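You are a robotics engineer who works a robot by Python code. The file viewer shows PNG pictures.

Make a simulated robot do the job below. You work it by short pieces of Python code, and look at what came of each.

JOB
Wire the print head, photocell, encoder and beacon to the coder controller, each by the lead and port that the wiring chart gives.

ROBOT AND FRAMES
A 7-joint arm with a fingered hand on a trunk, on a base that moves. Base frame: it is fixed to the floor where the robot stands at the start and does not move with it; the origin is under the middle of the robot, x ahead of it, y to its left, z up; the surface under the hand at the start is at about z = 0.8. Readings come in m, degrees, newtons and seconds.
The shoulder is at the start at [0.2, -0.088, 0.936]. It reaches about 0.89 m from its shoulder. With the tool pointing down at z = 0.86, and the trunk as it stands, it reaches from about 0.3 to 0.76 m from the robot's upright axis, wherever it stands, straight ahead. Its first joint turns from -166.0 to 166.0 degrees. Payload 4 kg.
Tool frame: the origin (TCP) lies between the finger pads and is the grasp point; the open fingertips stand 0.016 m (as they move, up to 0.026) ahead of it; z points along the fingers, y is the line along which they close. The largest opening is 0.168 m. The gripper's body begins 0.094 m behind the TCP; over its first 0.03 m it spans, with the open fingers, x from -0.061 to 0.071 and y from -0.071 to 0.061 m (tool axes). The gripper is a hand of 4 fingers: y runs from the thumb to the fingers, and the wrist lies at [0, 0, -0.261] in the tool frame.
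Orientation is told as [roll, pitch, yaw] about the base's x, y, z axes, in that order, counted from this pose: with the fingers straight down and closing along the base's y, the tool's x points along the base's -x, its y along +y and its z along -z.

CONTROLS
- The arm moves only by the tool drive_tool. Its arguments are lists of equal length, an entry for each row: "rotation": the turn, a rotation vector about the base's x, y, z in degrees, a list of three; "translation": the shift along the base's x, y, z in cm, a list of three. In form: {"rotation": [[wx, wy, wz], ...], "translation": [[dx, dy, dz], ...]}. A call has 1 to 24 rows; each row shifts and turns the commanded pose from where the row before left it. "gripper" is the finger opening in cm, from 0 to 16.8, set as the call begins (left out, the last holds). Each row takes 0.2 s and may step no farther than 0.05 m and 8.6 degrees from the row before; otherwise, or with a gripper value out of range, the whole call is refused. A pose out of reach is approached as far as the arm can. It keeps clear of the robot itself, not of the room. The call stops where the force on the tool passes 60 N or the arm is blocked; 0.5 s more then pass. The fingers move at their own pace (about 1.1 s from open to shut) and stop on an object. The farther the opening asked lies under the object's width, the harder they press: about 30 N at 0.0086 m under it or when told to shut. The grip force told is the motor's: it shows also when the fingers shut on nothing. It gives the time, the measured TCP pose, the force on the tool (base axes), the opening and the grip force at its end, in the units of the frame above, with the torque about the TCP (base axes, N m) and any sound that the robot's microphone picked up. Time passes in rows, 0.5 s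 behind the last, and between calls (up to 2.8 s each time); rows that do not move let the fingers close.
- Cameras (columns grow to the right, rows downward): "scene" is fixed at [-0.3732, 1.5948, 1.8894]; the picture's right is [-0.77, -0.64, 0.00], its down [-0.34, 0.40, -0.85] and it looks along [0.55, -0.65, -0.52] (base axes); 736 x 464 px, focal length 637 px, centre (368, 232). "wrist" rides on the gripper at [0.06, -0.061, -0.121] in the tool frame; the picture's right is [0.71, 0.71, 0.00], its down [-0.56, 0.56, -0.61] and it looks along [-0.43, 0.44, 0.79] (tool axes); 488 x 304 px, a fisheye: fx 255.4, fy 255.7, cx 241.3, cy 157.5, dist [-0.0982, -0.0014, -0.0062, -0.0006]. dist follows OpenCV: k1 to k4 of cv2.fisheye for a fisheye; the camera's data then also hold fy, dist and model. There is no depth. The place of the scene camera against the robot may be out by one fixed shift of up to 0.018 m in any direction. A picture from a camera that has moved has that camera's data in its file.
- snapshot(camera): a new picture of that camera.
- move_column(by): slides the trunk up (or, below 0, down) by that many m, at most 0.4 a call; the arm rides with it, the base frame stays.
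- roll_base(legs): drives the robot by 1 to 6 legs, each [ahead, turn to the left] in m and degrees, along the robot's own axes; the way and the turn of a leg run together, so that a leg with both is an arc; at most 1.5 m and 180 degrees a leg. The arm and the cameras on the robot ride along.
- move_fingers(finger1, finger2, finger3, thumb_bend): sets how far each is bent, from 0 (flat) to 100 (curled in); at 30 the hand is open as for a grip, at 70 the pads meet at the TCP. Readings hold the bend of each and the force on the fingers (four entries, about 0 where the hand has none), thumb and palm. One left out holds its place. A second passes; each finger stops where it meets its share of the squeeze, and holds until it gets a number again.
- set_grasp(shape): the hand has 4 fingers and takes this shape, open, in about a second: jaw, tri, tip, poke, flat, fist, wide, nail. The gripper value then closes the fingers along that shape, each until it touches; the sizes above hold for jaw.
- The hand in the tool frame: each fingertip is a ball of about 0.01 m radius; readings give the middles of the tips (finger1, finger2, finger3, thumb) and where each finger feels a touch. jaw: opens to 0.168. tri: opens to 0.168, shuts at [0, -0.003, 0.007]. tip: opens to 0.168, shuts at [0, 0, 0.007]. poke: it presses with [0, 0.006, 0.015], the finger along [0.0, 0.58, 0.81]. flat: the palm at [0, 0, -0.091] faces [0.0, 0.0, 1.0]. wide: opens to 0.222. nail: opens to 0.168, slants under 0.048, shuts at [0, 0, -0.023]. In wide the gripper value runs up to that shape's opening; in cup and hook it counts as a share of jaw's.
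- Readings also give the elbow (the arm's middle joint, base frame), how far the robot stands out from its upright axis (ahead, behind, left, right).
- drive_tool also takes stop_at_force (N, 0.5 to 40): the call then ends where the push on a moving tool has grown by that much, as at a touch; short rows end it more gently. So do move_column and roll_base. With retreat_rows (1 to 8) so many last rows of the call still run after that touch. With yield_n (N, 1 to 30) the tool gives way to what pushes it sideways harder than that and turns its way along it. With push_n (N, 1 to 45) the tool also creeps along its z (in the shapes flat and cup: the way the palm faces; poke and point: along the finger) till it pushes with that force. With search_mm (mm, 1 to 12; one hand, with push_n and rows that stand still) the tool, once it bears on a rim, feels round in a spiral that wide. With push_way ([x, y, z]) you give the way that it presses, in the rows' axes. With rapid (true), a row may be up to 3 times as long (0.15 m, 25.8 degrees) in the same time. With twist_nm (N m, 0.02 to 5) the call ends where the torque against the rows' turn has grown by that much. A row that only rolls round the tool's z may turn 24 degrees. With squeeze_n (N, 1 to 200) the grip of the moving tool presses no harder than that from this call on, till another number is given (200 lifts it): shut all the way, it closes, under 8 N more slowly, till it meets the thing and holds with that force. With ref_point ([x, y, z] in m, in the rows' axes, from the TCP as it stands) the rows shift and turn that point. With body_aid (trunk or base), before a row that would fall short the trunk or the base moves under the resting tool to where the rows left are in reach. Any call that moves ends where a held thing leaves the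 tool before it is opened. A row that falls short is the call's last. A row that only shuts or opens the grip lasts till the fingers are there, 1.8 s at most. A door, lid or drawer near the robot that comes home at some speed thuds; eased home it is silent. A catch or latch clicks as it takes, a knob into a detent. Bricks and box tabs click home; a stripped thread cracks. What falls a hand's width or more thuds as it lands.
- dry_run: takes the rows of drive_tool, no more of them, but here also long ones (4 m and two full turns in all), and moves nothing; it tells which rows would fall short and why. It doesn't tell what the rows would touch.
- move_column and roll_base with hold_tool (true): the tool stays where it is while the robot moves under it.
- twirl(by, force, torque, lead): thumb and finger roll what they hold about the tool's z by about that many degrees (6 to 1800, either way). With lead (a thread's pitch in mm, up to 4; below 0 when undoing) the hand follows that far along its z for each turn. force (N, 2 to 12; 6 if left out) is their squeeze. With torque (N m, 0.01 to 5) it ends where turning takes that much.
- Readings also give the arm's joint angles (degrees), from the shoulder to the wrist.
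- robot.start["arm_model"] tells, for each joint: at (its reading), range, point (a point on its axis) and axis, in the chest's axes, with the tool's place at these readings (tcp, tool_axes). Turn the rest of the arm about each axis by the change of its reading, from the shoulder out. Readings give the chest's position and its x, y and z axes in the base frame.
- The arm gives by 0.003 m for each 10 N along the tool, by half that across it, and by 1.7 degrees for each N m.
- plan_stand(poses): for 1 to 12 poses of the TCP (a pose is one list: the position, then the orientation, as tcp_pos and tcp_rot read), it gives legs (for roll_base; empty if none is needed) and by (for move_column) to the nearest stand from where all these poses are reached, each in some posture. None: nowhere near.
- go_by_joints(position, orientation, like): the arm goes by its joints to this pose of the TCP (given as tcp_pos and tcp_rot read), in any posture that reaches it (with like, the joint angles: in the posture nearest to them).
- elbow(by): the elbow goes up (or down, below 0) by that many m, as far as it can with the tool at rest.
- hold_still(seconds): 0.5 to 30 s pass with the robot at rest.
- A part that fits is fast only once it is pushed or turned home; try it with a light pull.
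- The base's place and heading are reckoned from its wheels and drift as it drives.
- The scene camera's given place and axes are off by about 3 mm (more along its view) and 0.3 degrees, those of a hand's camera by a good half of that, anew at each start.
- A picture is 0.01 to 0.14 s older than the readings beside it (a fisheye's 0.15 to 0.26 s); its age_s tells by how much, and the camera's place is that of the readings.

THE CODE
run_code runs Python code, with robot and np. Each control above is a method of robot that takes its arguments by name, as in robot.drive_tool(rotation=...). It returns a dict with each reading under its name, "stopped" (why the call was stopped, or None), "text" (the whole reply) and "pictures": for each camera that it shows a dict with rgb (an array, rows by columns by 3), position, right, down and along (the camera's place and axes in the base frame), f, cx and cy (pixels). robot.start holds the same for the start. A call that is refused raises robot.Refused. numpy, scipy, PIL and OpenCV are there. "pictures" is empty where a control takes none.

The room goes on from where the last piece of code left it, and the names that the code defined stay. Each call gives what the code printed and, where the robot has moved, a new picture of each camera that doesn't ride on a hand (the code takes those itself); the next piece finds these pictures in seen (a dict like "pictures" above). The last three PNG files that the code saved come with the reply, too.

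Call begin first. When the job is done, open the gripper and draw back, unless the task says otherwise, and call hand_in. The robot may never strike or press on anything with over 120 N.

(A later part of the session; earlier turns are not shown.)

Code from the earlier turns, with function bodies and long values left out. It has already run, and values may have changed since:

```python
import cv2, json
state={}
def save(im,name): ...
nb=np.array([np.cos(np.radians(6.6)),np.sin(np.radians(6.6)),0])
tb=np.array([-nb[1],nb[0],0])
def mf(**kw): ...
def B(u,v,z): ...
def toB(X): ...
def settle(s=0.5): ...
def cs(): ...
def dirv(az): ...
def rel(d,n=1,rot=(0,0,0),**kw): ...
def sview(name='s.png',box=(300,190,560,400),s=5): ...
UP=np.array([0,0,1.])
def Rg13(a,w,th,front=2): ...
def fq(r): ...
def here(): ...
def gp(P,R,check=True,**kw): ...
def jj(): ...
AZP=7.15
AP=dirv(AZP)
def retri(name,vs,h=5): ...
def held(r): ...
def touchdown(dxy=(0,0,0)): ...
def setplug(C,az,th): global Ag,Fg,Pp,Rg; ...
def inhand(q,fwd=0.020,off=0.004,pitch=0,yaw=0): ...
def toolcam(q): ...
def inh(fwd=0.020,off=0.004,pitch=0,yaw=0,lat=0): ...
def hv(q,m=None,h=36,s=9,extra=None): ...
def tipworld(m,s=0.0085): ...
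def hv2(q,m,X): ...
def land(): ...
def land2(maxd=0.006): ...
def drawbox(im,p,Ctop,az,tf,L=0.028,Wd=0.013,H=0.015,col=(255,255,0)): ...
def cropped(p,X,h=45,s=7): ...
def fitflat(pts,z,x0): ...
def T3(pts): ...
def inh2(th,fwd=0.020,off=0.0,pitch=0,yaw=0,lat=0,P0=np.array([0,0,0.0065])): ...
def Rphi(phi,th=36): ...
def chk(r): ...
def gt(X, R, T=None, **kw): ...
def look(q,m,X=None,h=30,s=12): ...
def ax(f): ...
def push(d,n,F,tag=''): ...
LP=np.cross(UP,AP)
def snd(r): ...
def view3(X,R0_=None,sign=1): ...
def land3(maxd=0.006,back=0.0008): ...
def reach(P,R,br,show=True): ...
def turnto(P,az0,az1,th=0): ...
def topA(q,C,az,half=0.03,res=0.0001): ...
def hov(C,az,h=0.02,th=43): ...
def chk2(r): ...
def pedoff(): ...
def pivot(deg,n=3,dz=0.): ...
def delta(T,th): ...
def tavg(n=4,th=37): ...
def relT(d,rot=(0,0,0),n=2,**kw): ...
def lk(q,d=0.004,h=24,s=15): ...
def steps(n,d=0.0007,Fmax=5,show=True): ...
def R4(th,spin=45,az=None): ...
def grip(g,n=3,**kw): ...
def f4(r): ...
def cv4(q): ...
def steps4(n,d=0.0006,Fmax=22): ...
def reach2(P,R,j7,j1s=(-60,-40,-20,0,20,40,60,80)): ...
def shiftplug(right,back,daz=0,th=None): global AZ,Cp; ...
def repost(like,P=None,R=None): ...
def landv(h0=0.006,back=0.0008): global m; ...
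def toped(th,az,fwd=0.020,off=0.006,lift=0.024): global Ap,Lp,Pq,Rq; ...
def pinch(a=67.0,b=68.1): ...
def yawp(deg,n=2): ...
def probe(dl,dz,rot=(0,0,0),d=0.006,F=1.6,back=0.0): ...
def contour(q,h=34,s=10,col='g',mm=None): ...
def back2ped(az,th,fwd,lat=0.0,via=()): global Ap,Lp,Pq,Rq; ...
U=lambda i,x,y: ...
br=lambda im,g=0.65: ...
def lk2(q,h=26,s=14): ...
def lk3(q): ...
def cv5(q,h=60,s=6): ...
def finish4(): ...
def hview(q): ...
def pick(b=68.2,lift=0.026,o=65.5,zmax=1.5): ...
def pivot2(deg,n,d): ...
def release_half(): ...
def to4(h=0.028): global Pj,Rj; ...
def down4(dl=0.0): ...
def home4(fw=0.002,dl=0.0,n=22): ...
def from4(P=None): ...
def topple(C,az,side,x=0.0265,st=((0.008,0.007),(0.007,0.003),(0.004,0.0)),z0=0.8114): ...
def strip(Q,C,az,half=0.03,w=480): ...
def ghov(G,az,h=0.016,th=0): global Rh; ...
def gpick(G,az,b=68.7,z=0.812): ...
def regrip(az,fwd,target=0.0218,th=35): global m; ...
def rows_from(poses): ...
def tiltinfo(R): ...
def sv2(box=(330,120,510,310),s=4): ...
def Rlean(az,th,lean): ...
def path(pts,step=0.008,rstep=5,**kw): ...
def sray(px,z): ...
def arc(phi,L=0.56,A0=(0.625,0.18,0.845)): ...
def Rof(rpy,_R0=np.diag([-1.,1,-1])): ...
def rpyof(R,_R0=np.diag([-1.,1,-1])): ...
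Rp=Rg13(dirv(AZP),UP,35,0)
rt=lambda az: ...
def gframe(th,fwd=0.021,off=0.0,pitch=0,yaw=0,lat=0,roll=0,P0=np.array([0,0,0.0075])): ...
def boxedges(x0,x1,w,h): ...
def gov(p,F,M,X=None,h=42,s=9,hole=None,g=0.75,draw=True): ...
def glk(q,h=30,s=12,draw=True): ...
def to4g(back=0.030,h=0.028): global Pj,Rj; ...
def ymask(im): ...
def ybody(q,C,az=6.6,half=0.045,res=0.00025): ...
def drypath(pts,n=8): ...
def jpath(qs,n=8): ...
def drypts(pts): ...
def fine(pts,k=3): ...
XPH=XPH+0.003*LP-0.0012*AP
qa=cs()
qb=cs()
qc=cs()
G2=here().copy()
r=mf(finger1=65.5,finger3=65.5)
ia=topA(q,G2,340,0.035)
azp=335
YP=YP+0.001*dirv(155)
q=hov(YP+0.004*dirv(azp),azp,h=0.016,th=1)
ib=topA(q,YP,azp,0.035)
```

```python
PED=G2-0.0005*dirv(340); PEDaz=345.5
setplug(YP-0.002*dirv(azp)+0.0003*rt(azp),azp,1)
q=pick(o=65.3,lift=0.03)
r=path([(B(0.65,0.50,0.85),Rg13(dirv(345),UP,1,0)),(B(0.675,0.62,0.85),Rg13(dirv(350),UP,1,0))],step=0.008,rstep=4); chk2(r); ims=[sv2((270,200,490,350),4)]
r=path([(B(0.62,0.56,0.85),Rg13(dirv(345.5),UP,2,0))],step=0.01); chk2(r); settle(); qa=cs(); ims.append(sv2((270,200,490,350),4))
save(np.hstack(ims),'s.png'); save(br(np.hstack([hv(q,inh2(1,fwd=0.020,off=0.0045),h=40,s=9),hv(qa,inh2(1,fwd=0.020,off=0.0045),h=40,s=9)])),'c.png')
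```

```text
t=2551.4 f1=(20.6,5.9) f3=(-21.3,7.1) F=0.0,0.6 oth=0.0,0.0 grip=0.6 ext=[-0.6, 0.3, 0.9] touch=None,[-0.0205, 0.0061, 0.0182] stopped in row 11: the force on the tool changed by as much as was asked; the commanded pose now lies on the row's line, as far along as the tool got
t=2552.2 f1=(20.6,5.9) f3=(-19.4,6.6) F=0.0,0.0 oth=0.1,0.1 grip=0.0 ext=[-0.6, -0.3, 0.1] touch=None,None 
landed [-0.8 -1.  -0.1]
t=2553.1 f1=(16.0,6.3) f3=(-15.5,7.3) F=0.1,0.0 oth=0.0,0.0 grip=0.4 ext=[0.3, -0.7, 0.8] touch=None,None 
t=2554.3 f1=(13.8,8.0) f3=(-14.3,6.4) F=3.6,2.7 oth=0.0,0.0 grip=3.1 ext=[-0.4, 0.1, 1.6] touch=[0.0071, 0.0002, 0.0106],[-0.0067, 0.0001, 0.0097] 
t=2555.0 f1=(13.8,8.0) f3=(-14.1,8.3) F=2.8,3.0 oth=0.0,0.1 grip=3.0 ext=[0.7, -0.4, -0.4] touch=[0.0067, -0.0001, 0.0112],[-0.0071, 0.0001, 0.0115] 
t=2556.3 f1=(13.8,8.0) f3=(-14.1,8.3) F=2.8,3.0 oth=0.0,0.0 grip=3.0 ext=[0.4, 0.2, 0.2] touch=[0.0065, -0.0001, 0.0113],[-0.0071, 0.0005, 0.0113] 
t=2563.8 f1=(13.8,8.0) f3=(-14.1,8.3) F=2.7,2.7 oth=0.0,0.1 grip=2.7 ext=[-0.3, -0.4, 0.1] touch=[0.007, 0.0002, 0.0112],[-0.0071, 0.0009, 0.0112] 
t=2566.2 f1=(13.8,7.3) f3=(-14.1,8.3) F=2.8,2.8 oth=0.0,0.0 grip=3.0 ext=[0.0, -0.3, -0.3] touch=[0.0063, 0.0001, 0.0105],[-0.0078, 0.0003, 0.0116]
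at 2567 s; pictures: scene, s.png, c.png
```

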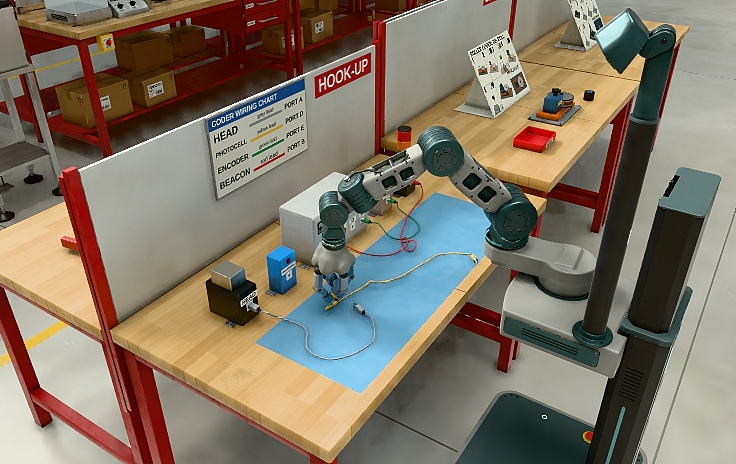

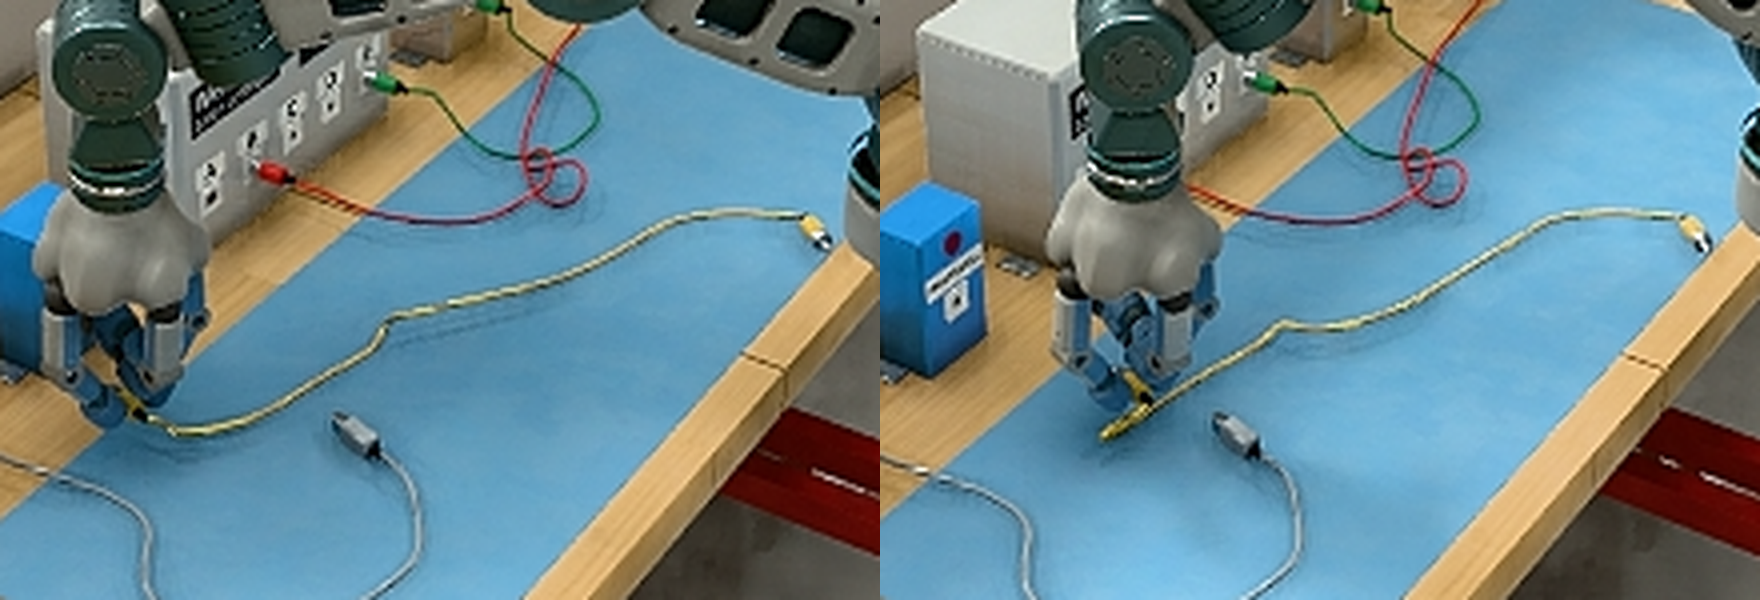

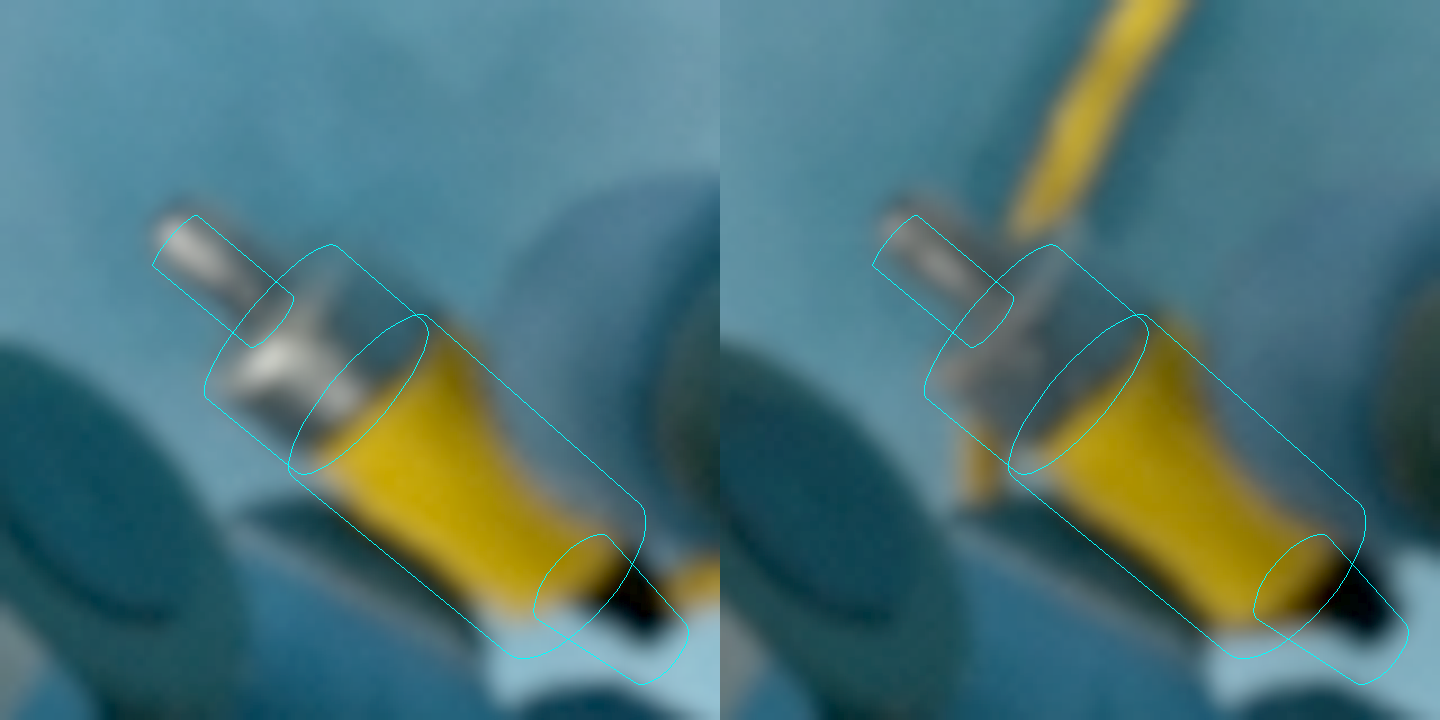

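```python
q=regrip(PEDaz,0.0195)
sview('s.png',box=(270,200,500,370),s=5);
```

```text
t=2567.1 f1=(13.8,7.3) f3=(-14.1,8.3) F=2.7,2.7 oth=0.0,0.1 grip=2.2 ext=[0.4, 0.5, 0.1] touch=[0.0058, -0.0004, 0.0096],[-0.007, -0.0001, 0.0111] 
t=2568.3 f1=(13.8,7.3) f3=(-14.1,8.3) F=2.7,2.7 oth=0.1,0.0 grip=2.4 ext=[0.0, 0.6, 0.2] touch=[0.0061, 0.0, 0.0104],[-0.007, -0.0001, 0.0098] 
t=2570.1 f1=(13.8,7.3) f3=(-14.1,8.3) F=3.2,3.0 oth=0.0,0.0 grip=3.3 ext=[0.2, 0.0, 1.0] touch=[0.0072, 0.0, 0.0093],[-0.007, 0.0, 0.0101] stopped in row 7: the force on the tool changed by as much as was asked; the commanded pose now lies on the row's line, as far along as the tool got
ped [-1.5  0.3  5.5]
t=2571.3 f1=(18.1,7.5) f3=(-17.7,7.6) F=0.0,0.0 oth=0.0,0.0 grip=0.0 ext=[0.9, 0.7, 0.1] touch=None,None 
t=2572.4 f1=(18.5,5.3) f3=(-17.7,7.6) F=0.0,0.0 oth=0.0,0.0 grip=0.1 ext=[-0.5, 0.3, -0.1] touch=None,None 
[-4.1 -0.   1. ]
t=2573.6 f1=(18.5,5.3) f3=(-17.7,7.6) F=0.0,0.1 oth=0.0,0.0 grip=0.1 ext=[0.6, 0.4, -0.1] touch=None,None 
[-3.6 -0.3  0.5]
t=2574.8 f1=(14.3,7.9) f3=(-13.4,7.0) F=4.5,4.9 oth=0.0,0.0 grip=4.9 ext=[-0.8, -0.1, 1.4] touch=[0.0074, 0.0004, 0.0074],[-0.0069, -0.0002, 0.0073] 
t=2576.7 f1=(15.2,7.8) f3=(-13.4,7.0) F=4.4,4.3 oth=0.0,0.0 grip=4.4 ext=[-0.4, 0.1, 0.4] touch=[0.0086, -0.0001, 0.0067],[-0.0058, 0.0004, 0.0074] 
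touch mean [ 8.53  0.    7.03 -5.9  -0.1   6.87] tipz 7.4 shallow~ -0.7
[-3.4 -0.7  1.2]
J [-12.6, -60.9, 34.4, 118.8, 38.7, 24.7, -102.1] elbow [0.2753, 0.4832, 1.2699] pinchB [0.5565 0.5268 0.8247]
at 2577 s; pictures: scene, c.png, s.png
```

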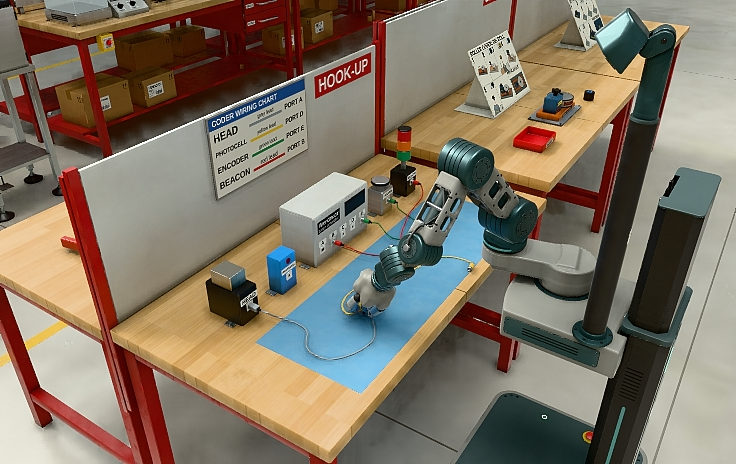

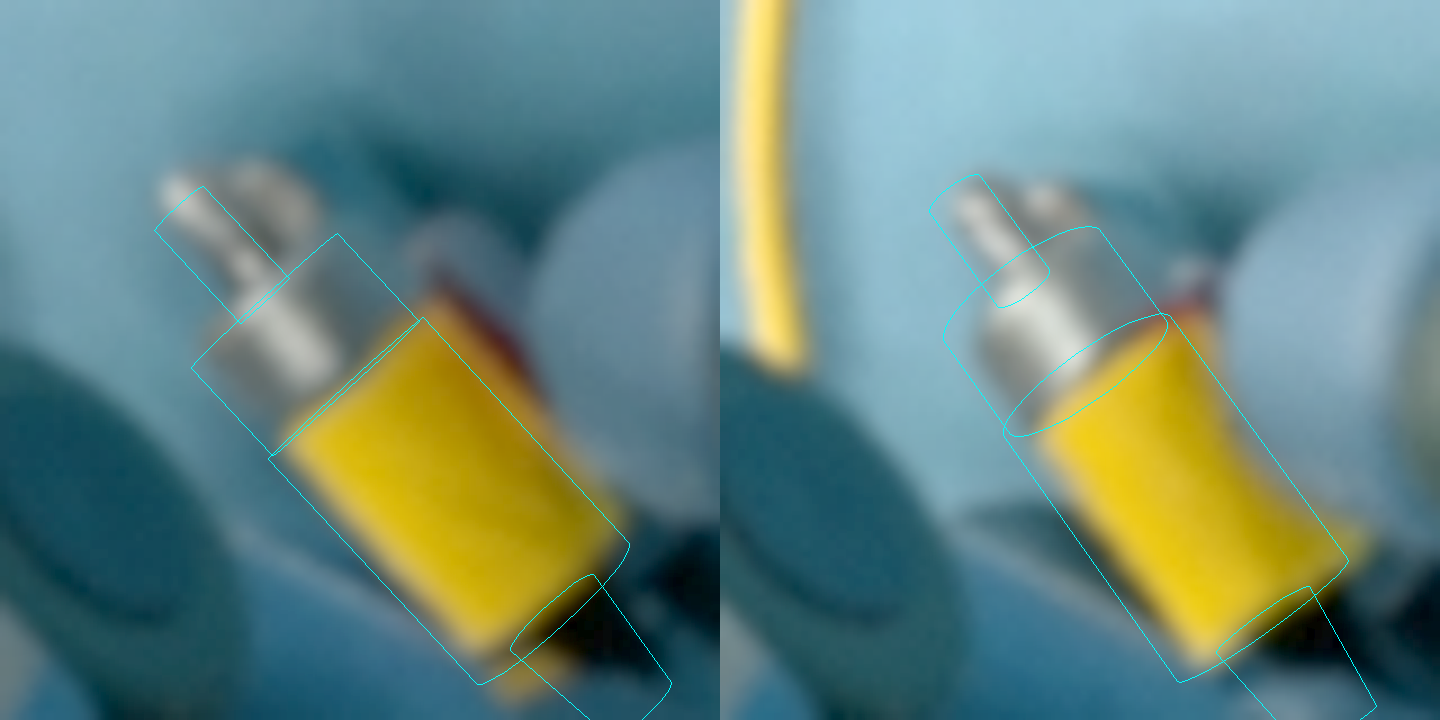

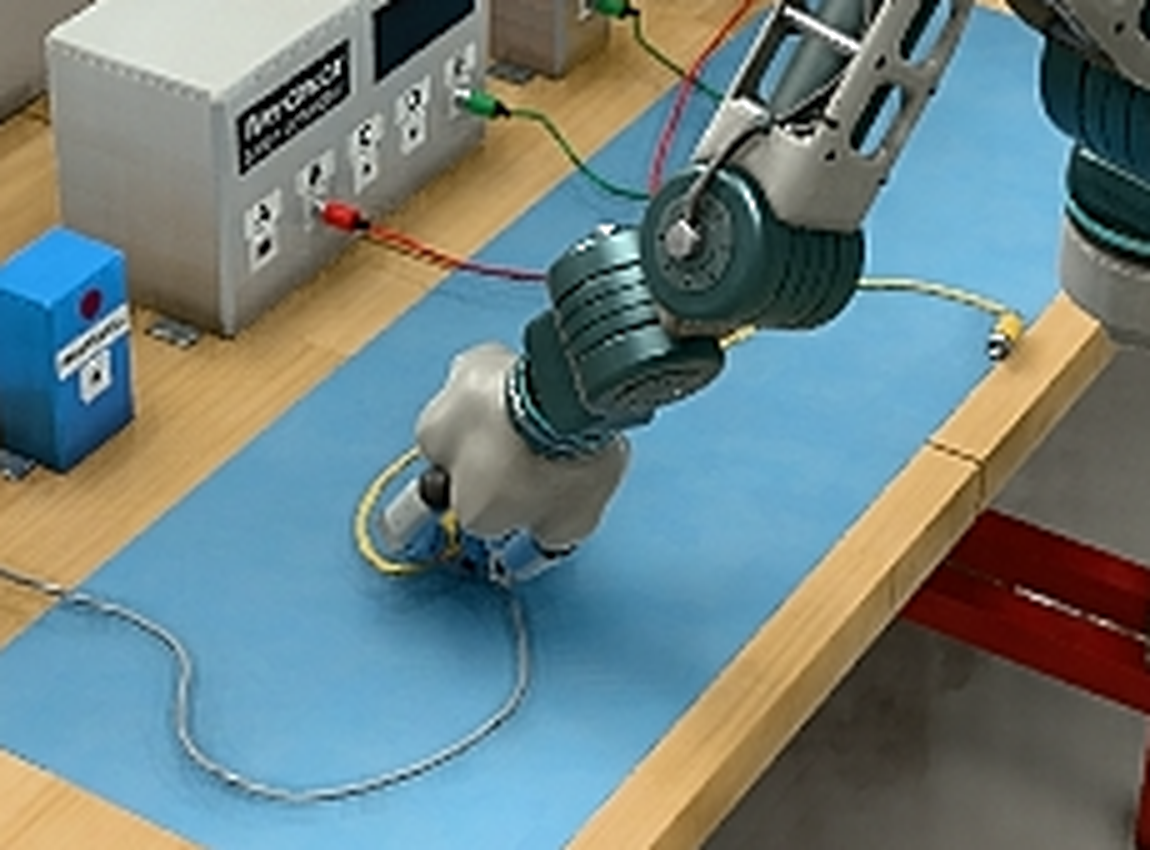

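```python
r=mf(finger1=69.5,finger3=69.5); chk2(r); r=rel([0,0,0.004],n=2); chk2(r); r=rel([0,0,0.04],n=4); chk2(r); tavg(2,35)
r=path([(B(0.59,0.61,0.88),Rg13(dirv(350),UP,35,0)),(B(0.68,0.64,0.88),Rg13(dirv(360),UP,35,0))],step=0.01,rstep=3); chk2(r); jj(); ims=[sv2((270,200,500,350),4)]
r=path([(B(0.70,0.56,0.86),Rp)],step=0.01,rstep=3); chk2(r); settle(); q=cs(); ims.append(sv2((270,200,500,350),4)); tavg(3,35)
save(np.hstack(ims),'s.png')
m=inh2(35,fwd=0.0218,lat=-0.001,P0=np.array([0,0,0.008])); save(br(hv(q,m,h=40,s=10)),'c.png')
```

```text
t=2577.6 f1=(13.2,8.5) f3=(-14.1,9.0) F=8.8,8.7 oth=0.0,0.0 grip=8.7 ext=[-0.1, -1.4, 2.3] touch=[0.0064, -0.0004, 0.0079],[-0.0071, 0.0001, 0.0091] 
t=2578.4 f1=(13.2,8.5) f3=(-14.9,9.2) F=8.2,8.3 oth=0.1,0.0 grip=8.6 ext=[-0.6, 0.5, -0.4] touch=[0.0061, 0.0001, 0.0081],[-0.0078, 0.0004, 0.009] 
t=2579.9 f1=(13.2,8.5) f3=(-14.9,9.2) F=8.1,8.2 oth=0.1,0.0 grip=8.4 ext=[-0.6, 0.0, -1.4] touch=[0.0054, -0.0002, 0.0083],[-0.0078, 0.0003, 0.008] 
t=2580.9 f1=(13.2,8.5) f3=(-14.9,9.2) F=8.2,8.2 oth=0.0,0.0 grip=8.1 ext=[0.1, -0.6, 0.3] touch=[0.0061, 0.0, 0.0079],[-0.0086, 0.0004, 0.0095] 
touch mean [ 5.85  0.05  7.95 -8.5  -0.1   9.3 ] tipz 8.8 shallow~ -0.3
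t=2585.2 f1=(13.2,8.5) f3=(-14.9,9.2) F=8.2,8.2 oth=0.0,0.1 grip=8.0 ext=[0.0, -0.2, -0.4] touch=[0.0058, -0.0006, 0.0077],[-0.0078, -0.0001, 0.009] 
J [-19.0, -41.3, 43.0, 85.5, 37.5, 30.3, -138.3] elbow [0.3165, 0.5149, 1.2441] pinchB [0.6801 0.6393 0.8805]
t=2587.3 f1=(13.2,8.5) f3=(-14.9,9.2) F=8.2,8.3 oth=0.0,0.1 grip=8.0 ext=[0.0, 0.1, -0.2] touch=[0.0063, -0.0001, 0.0081],[-0.0083, 0.0, 0.0082] 
t=2589.3 f1=(13.2,8.5) f3=(-14.9,9.2) F=8.2,8.2 oth=0.1,0.0 grip=8.0 ext=[0.0, -0.3, 0.4] touch=[0.0059, -0.0004, 0.0085],[-0.0075, 0.0, 0.0084] 
touch mean [ 5.77  0.07  8.03 -8.13 -0.2   8.67] tipz 8.8 shallow~ -0.8
at 2589 s; pictures: scene, s.png, c.png
```

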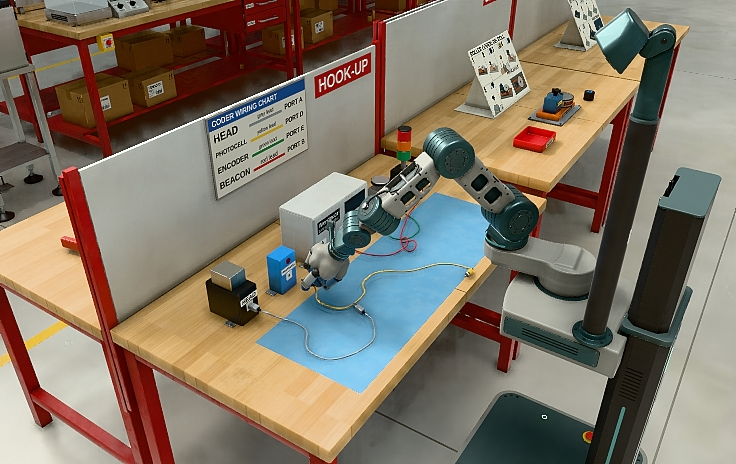

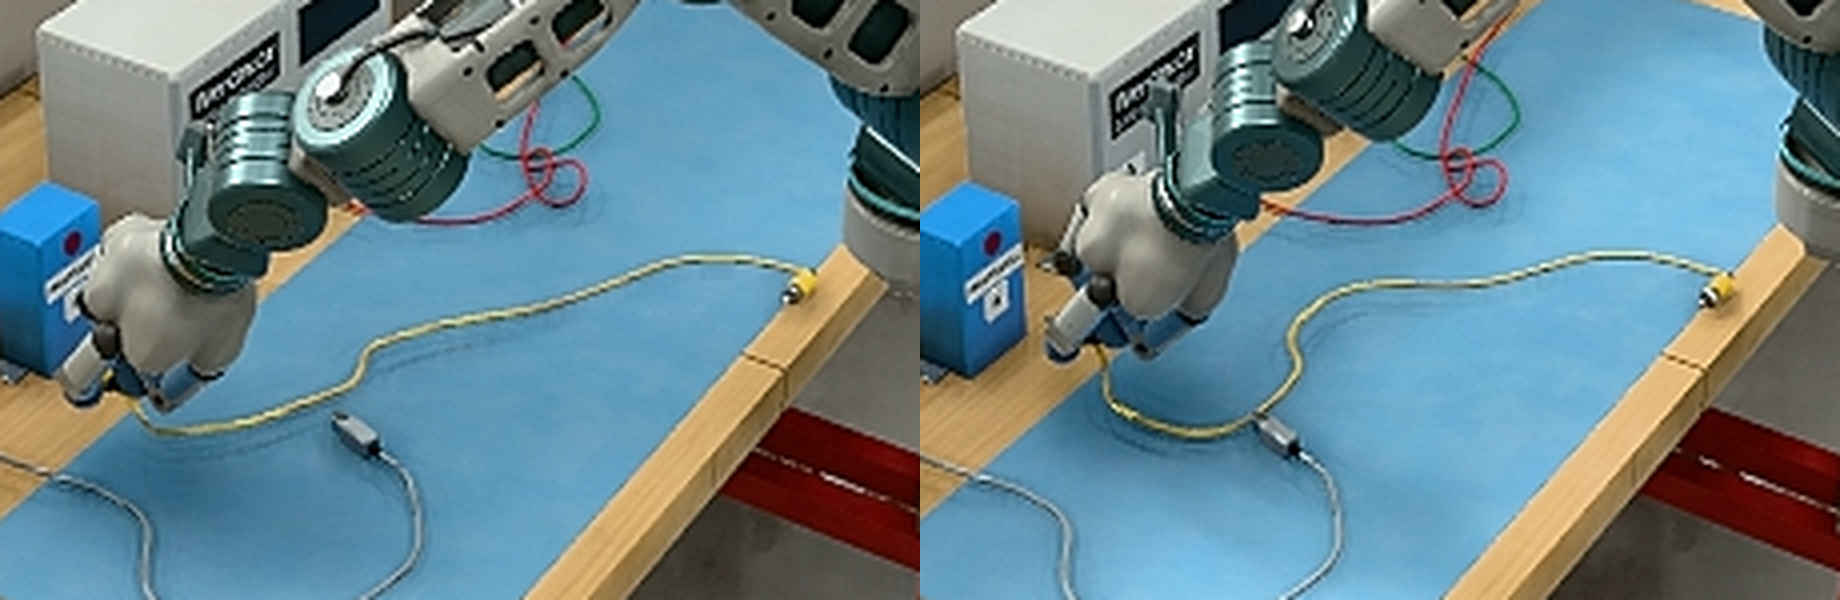

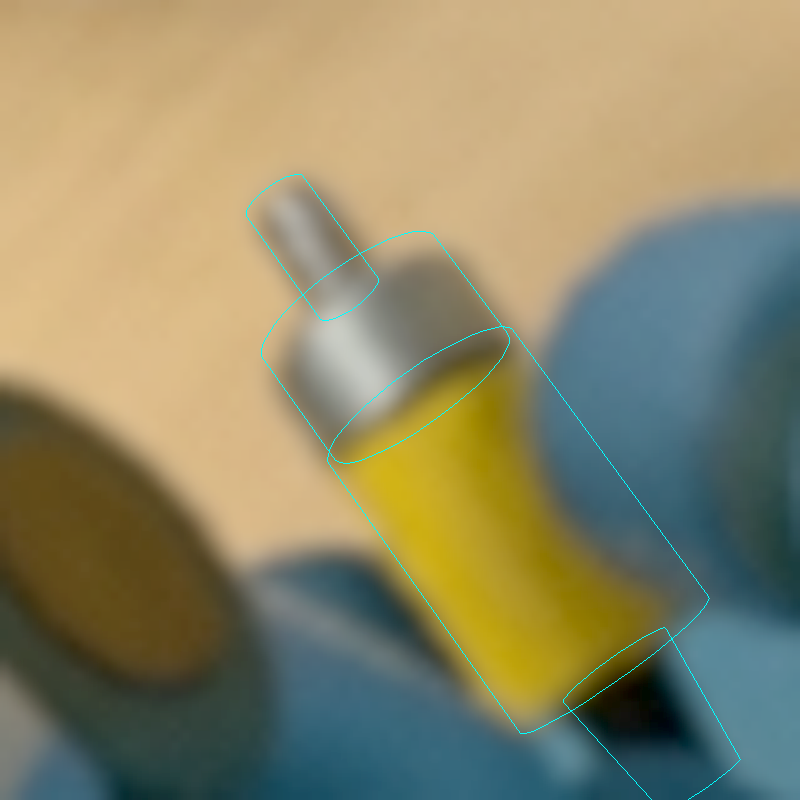

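```python
pl=[(B(0.68,0.56,1.05),Rg13(dirv(355),UP,38,0)),(B(0.68,0.58,1.20),Rg13(dirv(350),UP,45,0)),(B(0.68,0.58,1.28),Rg13(dirv(348),UP,50,0))]
t_=drypts(fine(pl,6)); print(t_)
ims=[]
if t_.startswith('every'):
    r=path(pl[:2],step=0.012,rstep=3); chk2(r); jj(); ims.append(sv2((270,160,500,350),4))
    r=path(pl[2:],step=0.008,rstep=3); chk2(r); jj(); settle(); ims.append(sv2((270,160,500,350),4))
    save(np.hstack(ims),'s.png'); q=cs(); save(br(hv(q,m,h=40,s=10)),'c.png')
```

```text
would fall short: row 9, 10, 11, 12, 13, 14, 15, 16, 17, 18 (row 9: joint 7 at its end (1 is at the shoulder); short by 0.006 m and 0.0 degrees; no clear posture reaches the last pose from here; it does with the tool turned by [9.0, -2.0, 12.0] degre
at 2589 s; pictures: scene
```

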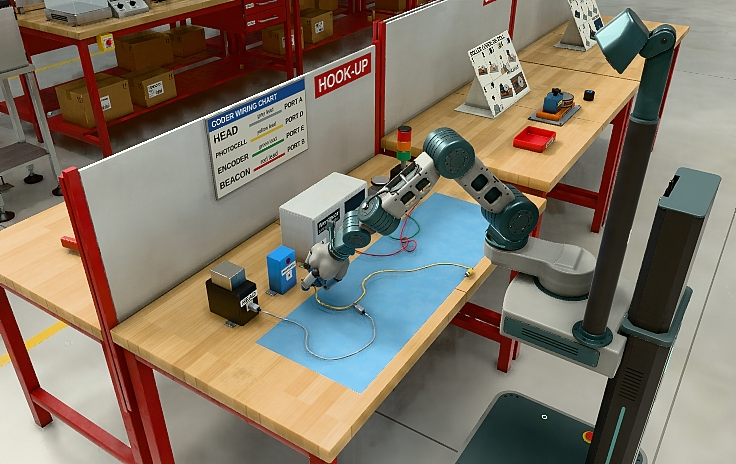

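```python
jj()
for qt in ([[0,-38,12,80,10,45,-145],[2,-36,6,62,5,65,-140]],):
    pp=jpath(qt,n=8)
    for P_,R_ in pp[1::2]: print(np.round(toB(P_),3),'z',np.round(R_[:,2],2),'nose',np.round(R_@m[1],2))
    print(drypts(pp))
```

```text
J [-6.6, -46.3, 36.3, 102.0, 28.0, 16.3, -141.7] elbow [0.3397, 0.4489, 1.2619] pinchB [0.6999 0.5604 0.8596]
[0.721 0.573 0.922] z [ 0.55  0.16 -0.82] nose [ 0.99  0.1  -0.02]
[0.737 0.576 0.993] z [ 0.54  0.24 -0.81] nose [ 1.    0.09 -0.02]
[0.747 0.569 1.071] z [ 0.54  0.32 -0.78] nose [0.99 0.1  0.  ]
[0.747 0.55  1.152] z [ 0.56  0.39 -0.73] nose [0.99 0.12 0.04]
[0.742 0.544 1.187] z [ 0.56  0.41 -0.72] nose [0.99 0.11 0.04]
[0.735 0.535 1.221] z [ 0.57  0.42 -0.71] nose [0.99 0.09 0.04]
[0.725 0.523 1.255] z [ 0.57  0.44 -0.7 ] nose [1.   0.08 0.04]
[0.713 0.51  1.287] z [ 0.58  0.45 -0.68] nose [1.   0.07 0.05]
every row is in reach
at 2589 s; pictures: scene
```

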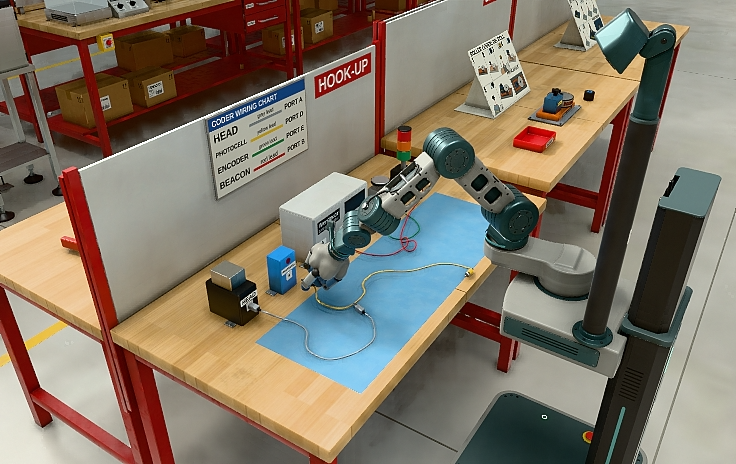

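```python
Pret=[(here().copy(),state['R'].copy())]
ims=[]
r=path(pp[:10],step=0.012,rstep=3); chk2(r); jj(); ims.append(sv2((270,140,500,350),4))
r=path(pp[10:],step=0.008,rstep=3); chk2(r); jj(); settle(); ims.append(sv2((270,140,500,350),4))
save(np.hstack(ims),'s.png'); q=cs(); save(br(hv(q,m,h=40,s=10)),'c.png')
```

```text
t=2596.9 f1=(13.2,8.5) f3=(-14.9,9.2) F=8.3,8.1 oth=0.1,0.0 grip=8.4 ext=[-0.5, -0.2, -1.0] touch=[0.0059, -0.0002, 0.0076],[-0.0079, 0.0004, 0.0087] 
J [-1.2, -35.3, 9.8, 76.5, 8.7, 49.9, -144.5] elbow [0.3089, 0.3318, 1.3291] pinchB [0.7411 0.542  1.1881]
t=2601.3 f1=(13.2,8.5) f3=(-14.9,9.2) F=8.1,8.0 oth=0.0,0.0 grip=8.2 ext=[0.5, -0.5, 0.0] touch=[0.0067, 0.0001, 0.0077],[-0.0087, -0.0002, 0.0098] 
J [0.5, -32.8, 5.5, 63.2, 1.6, 64.5, -137.7] elbow [0.2991, 0.3121, 1.3305] pinchB [0.7146 0.5108 1.285 ]
at 2602 s; pictures: scene, s.png, c.png
```

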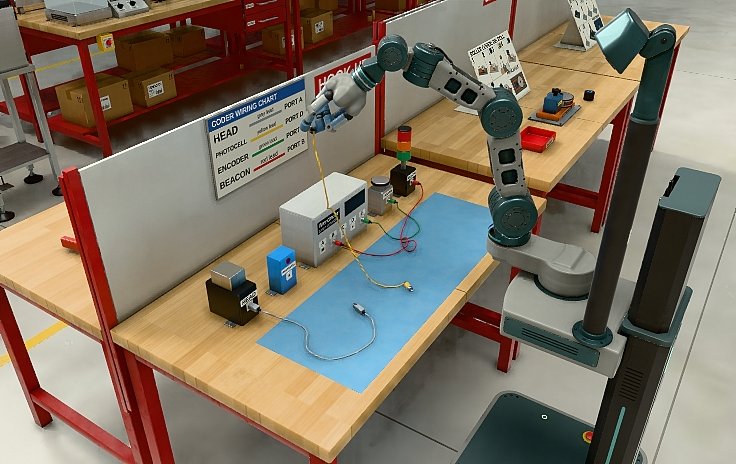

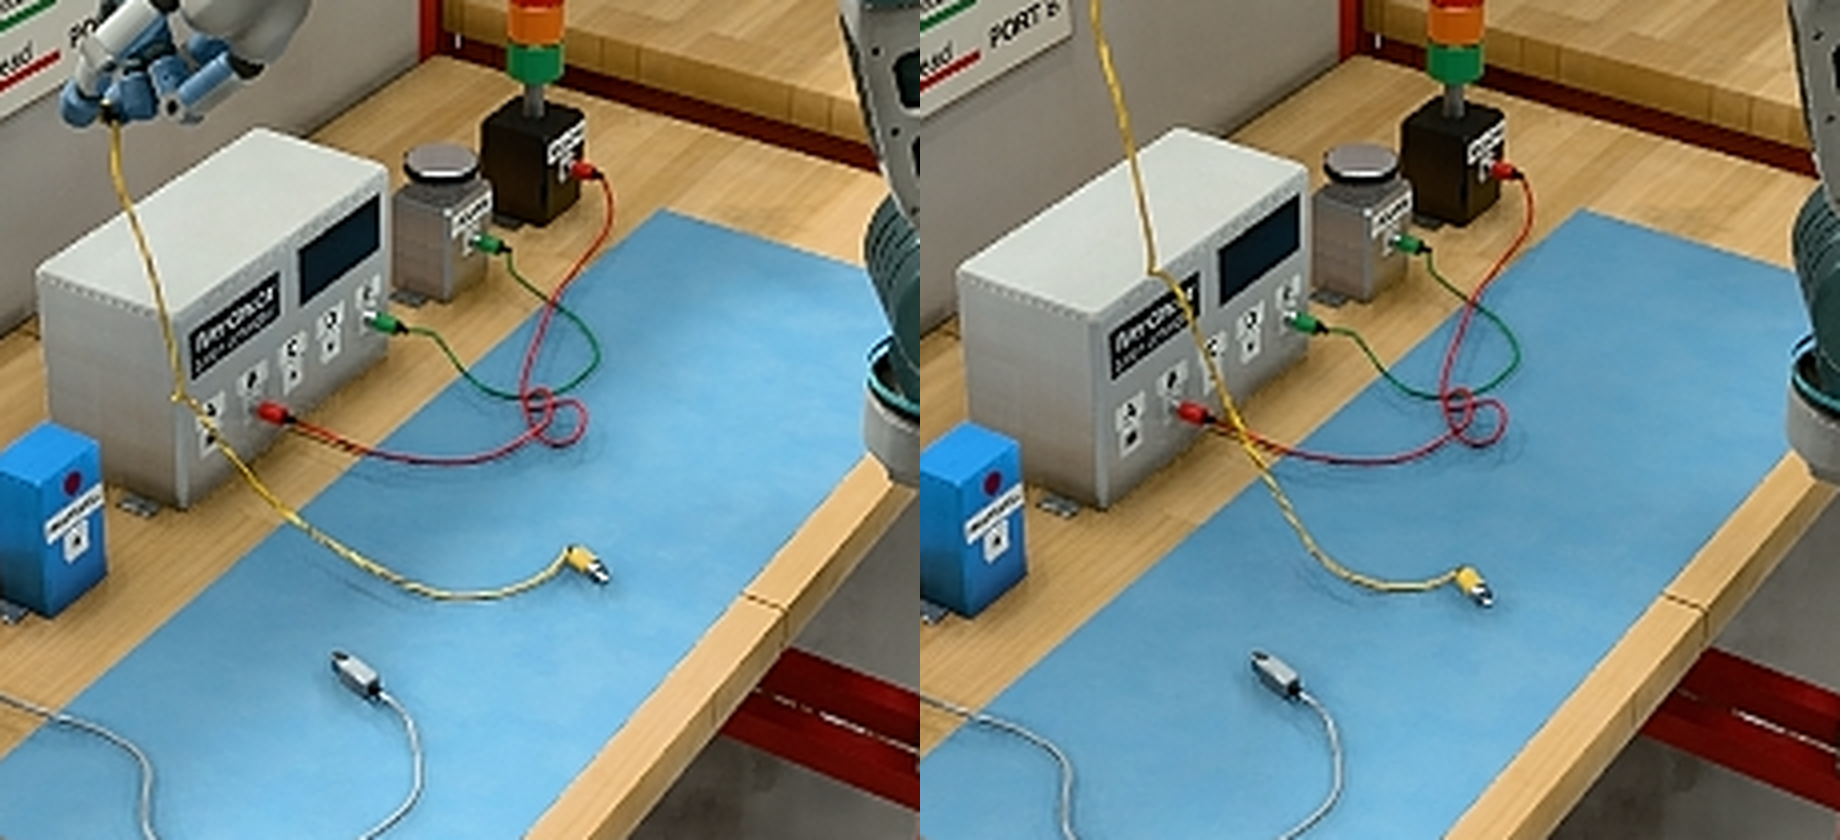

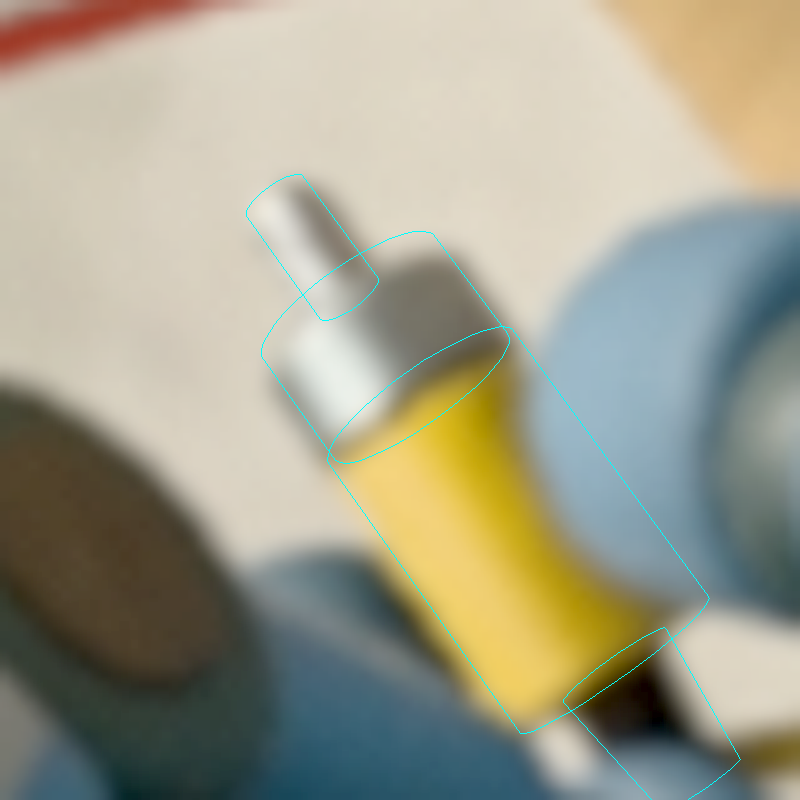

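```python
pl=[(B(0.69,0.53,1.20),pp[9][1]),(B(0.67,0.60,1.08),pp[5][1]),(B(0.675,0.665,0.98),pp[2][1]),(B(0.70,0.62,0.90),Rp),(B(0.705,0.556,0.858),Rp)]
t_=drypts(fine(pl,4)); print(t_); assert t_.startswith('every')
r=path(pl,step=0.012,rstep=3); chk2(r); jj()
m=inh2(35,fwd=0.0212,lat=-0.0006,yaw=-1.0,P0=np.array([0,0,0.0085])); Tt=m[0]+0.009*m[1]; XH=XPH.copy(); XB=XH
Ri=Rg13(dirv(AZP+1.0),UP,35,0)
chk2(gt(XH-0.014*AP,Ri,step=0.008)); settle(); qa=cs(); print(ax((qa['tp']+qa['tR']@Tt-XH)*1000))
r=rel(0.008*AP,n=4); settle(); qb=cs(); print(ax((qb['tp']+qb['tR']@Tt-XH)*1000))
save(br(np.hstack([lk2(qa),lk2(qb)]),0.75),'c.png'); sview('s.png',box=(240,210,480,380),s=5);
```

```text
every row is in reach
t=2612.0 f1=(13.2,8.5) f3=(-14.9,9.2) F=8.1,8.2 oth=0.0,0.0 grip=8.0 ext=[0.6, -0.4, -0.1] touch=[0.0062, -0.0002, 0.0083],[-0.0071, -0.0006, 0.0091] 
J [-8.6, -43.2, 36.8, 102.2, 28.2, 15.4, -142.2] elbow [0.3424, 0.4578, 1.2626] pinchB [0.7049 0.558  0.8585]
t=2613.6 f1=(13.2,8.5) f3=(-14.9,9.2) F=8.1,8.2 oth=0.0,0.0 grip=8.0 ext=[0.3, 0.5, 0.3] touch=[0.0065, 0.0002, 0.007],[-0.0081, 0.0003, 0.0089] 
[-13.39  -1.37   0.15]
[-5.04 -1.51 -1.45]
at 2616 s; pictures: scene, c.png, s.png
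```

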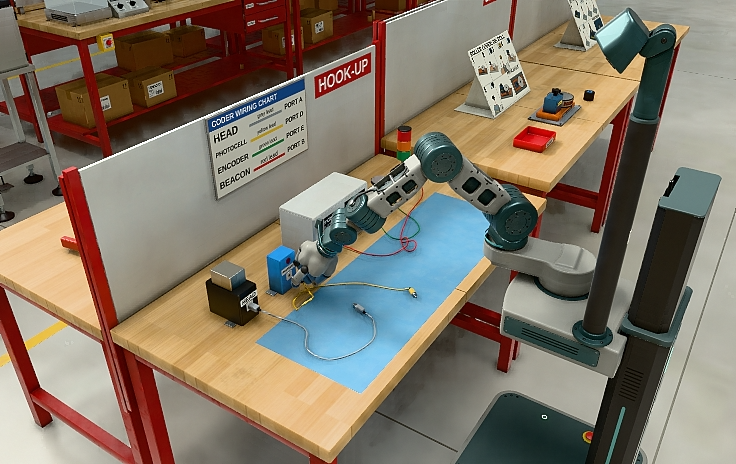

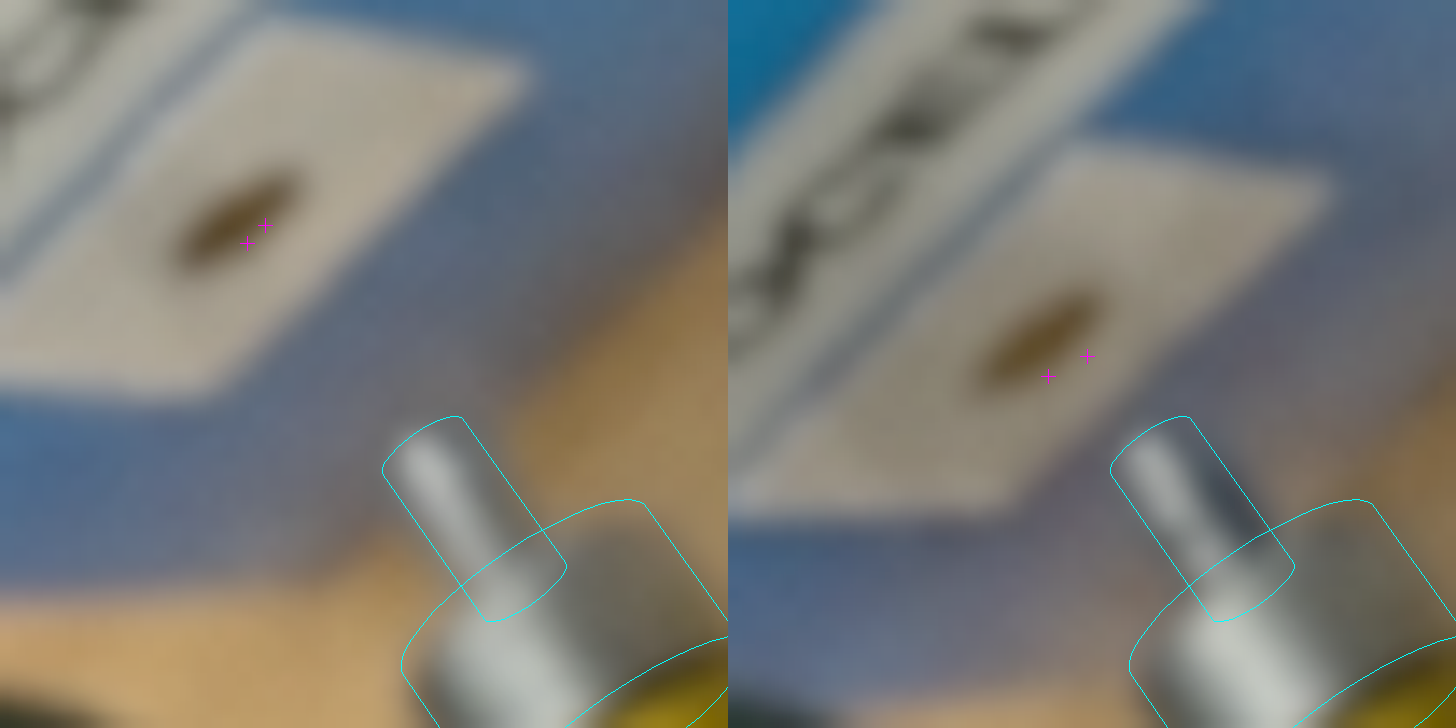

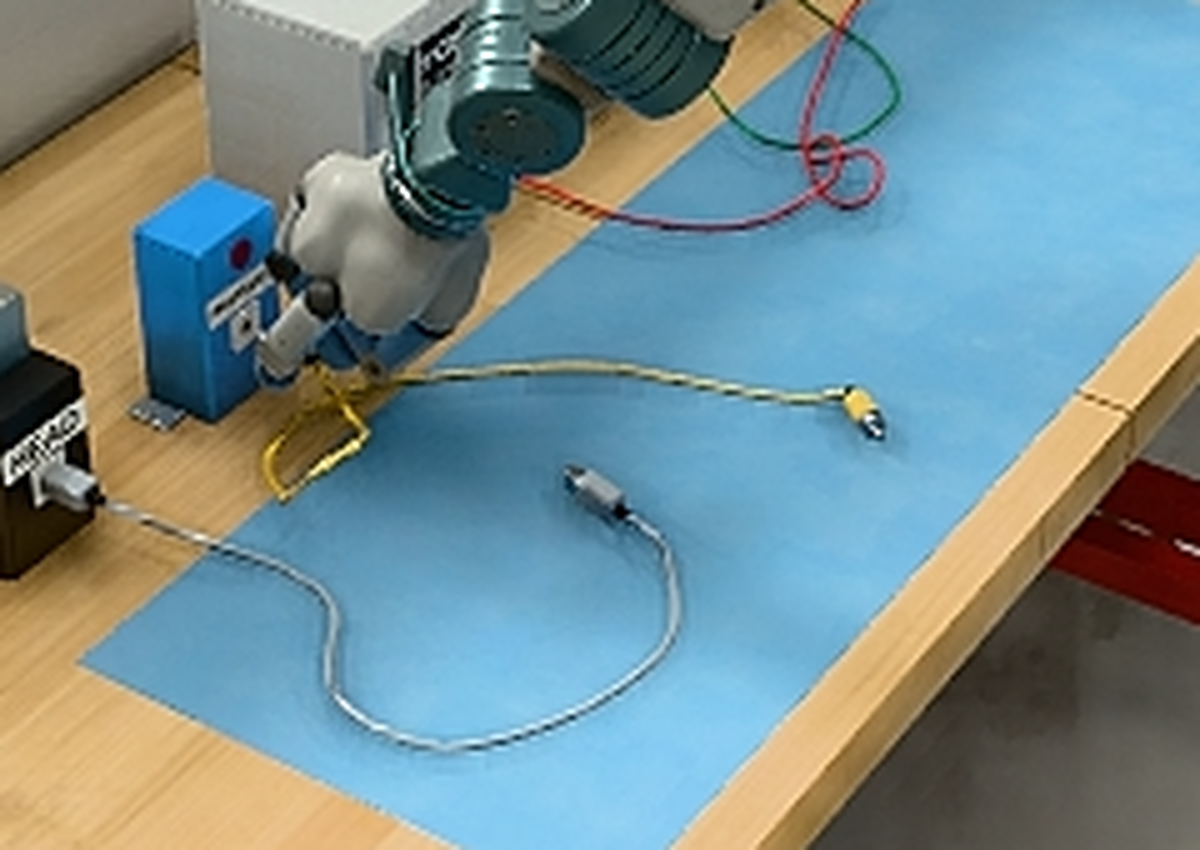

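```python
XH=XH+0.0014*AP; XB=XH
r=rel(0.0012*LP+[0,0,0.0014]+0.002*AP,n=2); settle(); qa=cs(); print(ax((qa['tp']+qa['tR']@Tt-XH)*1000))
r=steps(11,0.0006,2.8); qb=cs()
save(br(np.hstack([lk2(qa),lk2(qb)]),0.75),'c.png')
```

```text
[-4.27 -1.07  1.15]
0 [-4.07 -0.29  0.55] [-0.47 -0.55  0.1 ] 8.1 8.0 [0.0063, 0.0006, 0.0072] [-0.0082, 0.0, 0.0085] []
1 [-4.18 -0.38  0.55] [-0.47  0.26 -0.6 ] 8.0 8.2 [0.0056, -0.0007, 0.0082] [-0.0078, 0.0003, 0.0084] []
2 [-3.19  0.3   0.75] [-0.33  0.55 -0.1 ] 8.2 8.2 [0.0061, 0.0002, 0.0086] [-0.0074, 0.0003, 0.0088] []
3 [-3.28  0.41  0.55] [ 0.46 -0.36 -0.8 ] 8.1 8.0 [0.0059, 0.0003, 0.0088] [-0.0072, -0.0003, 0.0091] []
4 [-3.17  0.5   0.55] [-0.45 -0.35  0.2 ] 8.2 8.1 [0.0057, -0.0003, 0.0083] [-0.0077, -0.0004, 0.0092] []
5 [-1.47  0.39  0.35] [-0.61 -0.02 -0.2 ] 6.8 7.4 [0.0056, 0.0004, 0.0085] [-0.0081, -0.0005, 0.0093] []
6 [-1.64  0.61  0.45] [-1.2   0.05 -0.4 ] 7.4 7.4 [0.0062, -0.0006, 0.0088] [-0.0077, -0.0006, 0.0082] []
7 [-0.63 -0.93  1.45] [-1.41 -0.02 -0.5 ] 7.8 7.7 [0.006, 0.0002, 0.0079] [-0.0078, 0.0002, 0.0078] []
8 [-0.6  -0.73  1.65] [-0.98 -0.58  0.6 ] 7.8 7.6 [0.0059, 0.0005, 0.0082] [-0.0081, -0.0001, 0.0081] []
9 [ 0.8  -0.8  -0.45] [-2.28  0.29  0.2 ] 7.9 7.8 [0.0058, 0.0002, 0.0074] [-0.0085, 0.0, 0.0074] []
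10 [ 1.3  -0.87 -0.25] [-2.89 -0.54  0.4 ] 8.0 7.9 [0.0067, 0.0002, 0.008] [-0.0081, 0.0005, 0.0076] []
at 2621 s; pictures: scene, c.png
```

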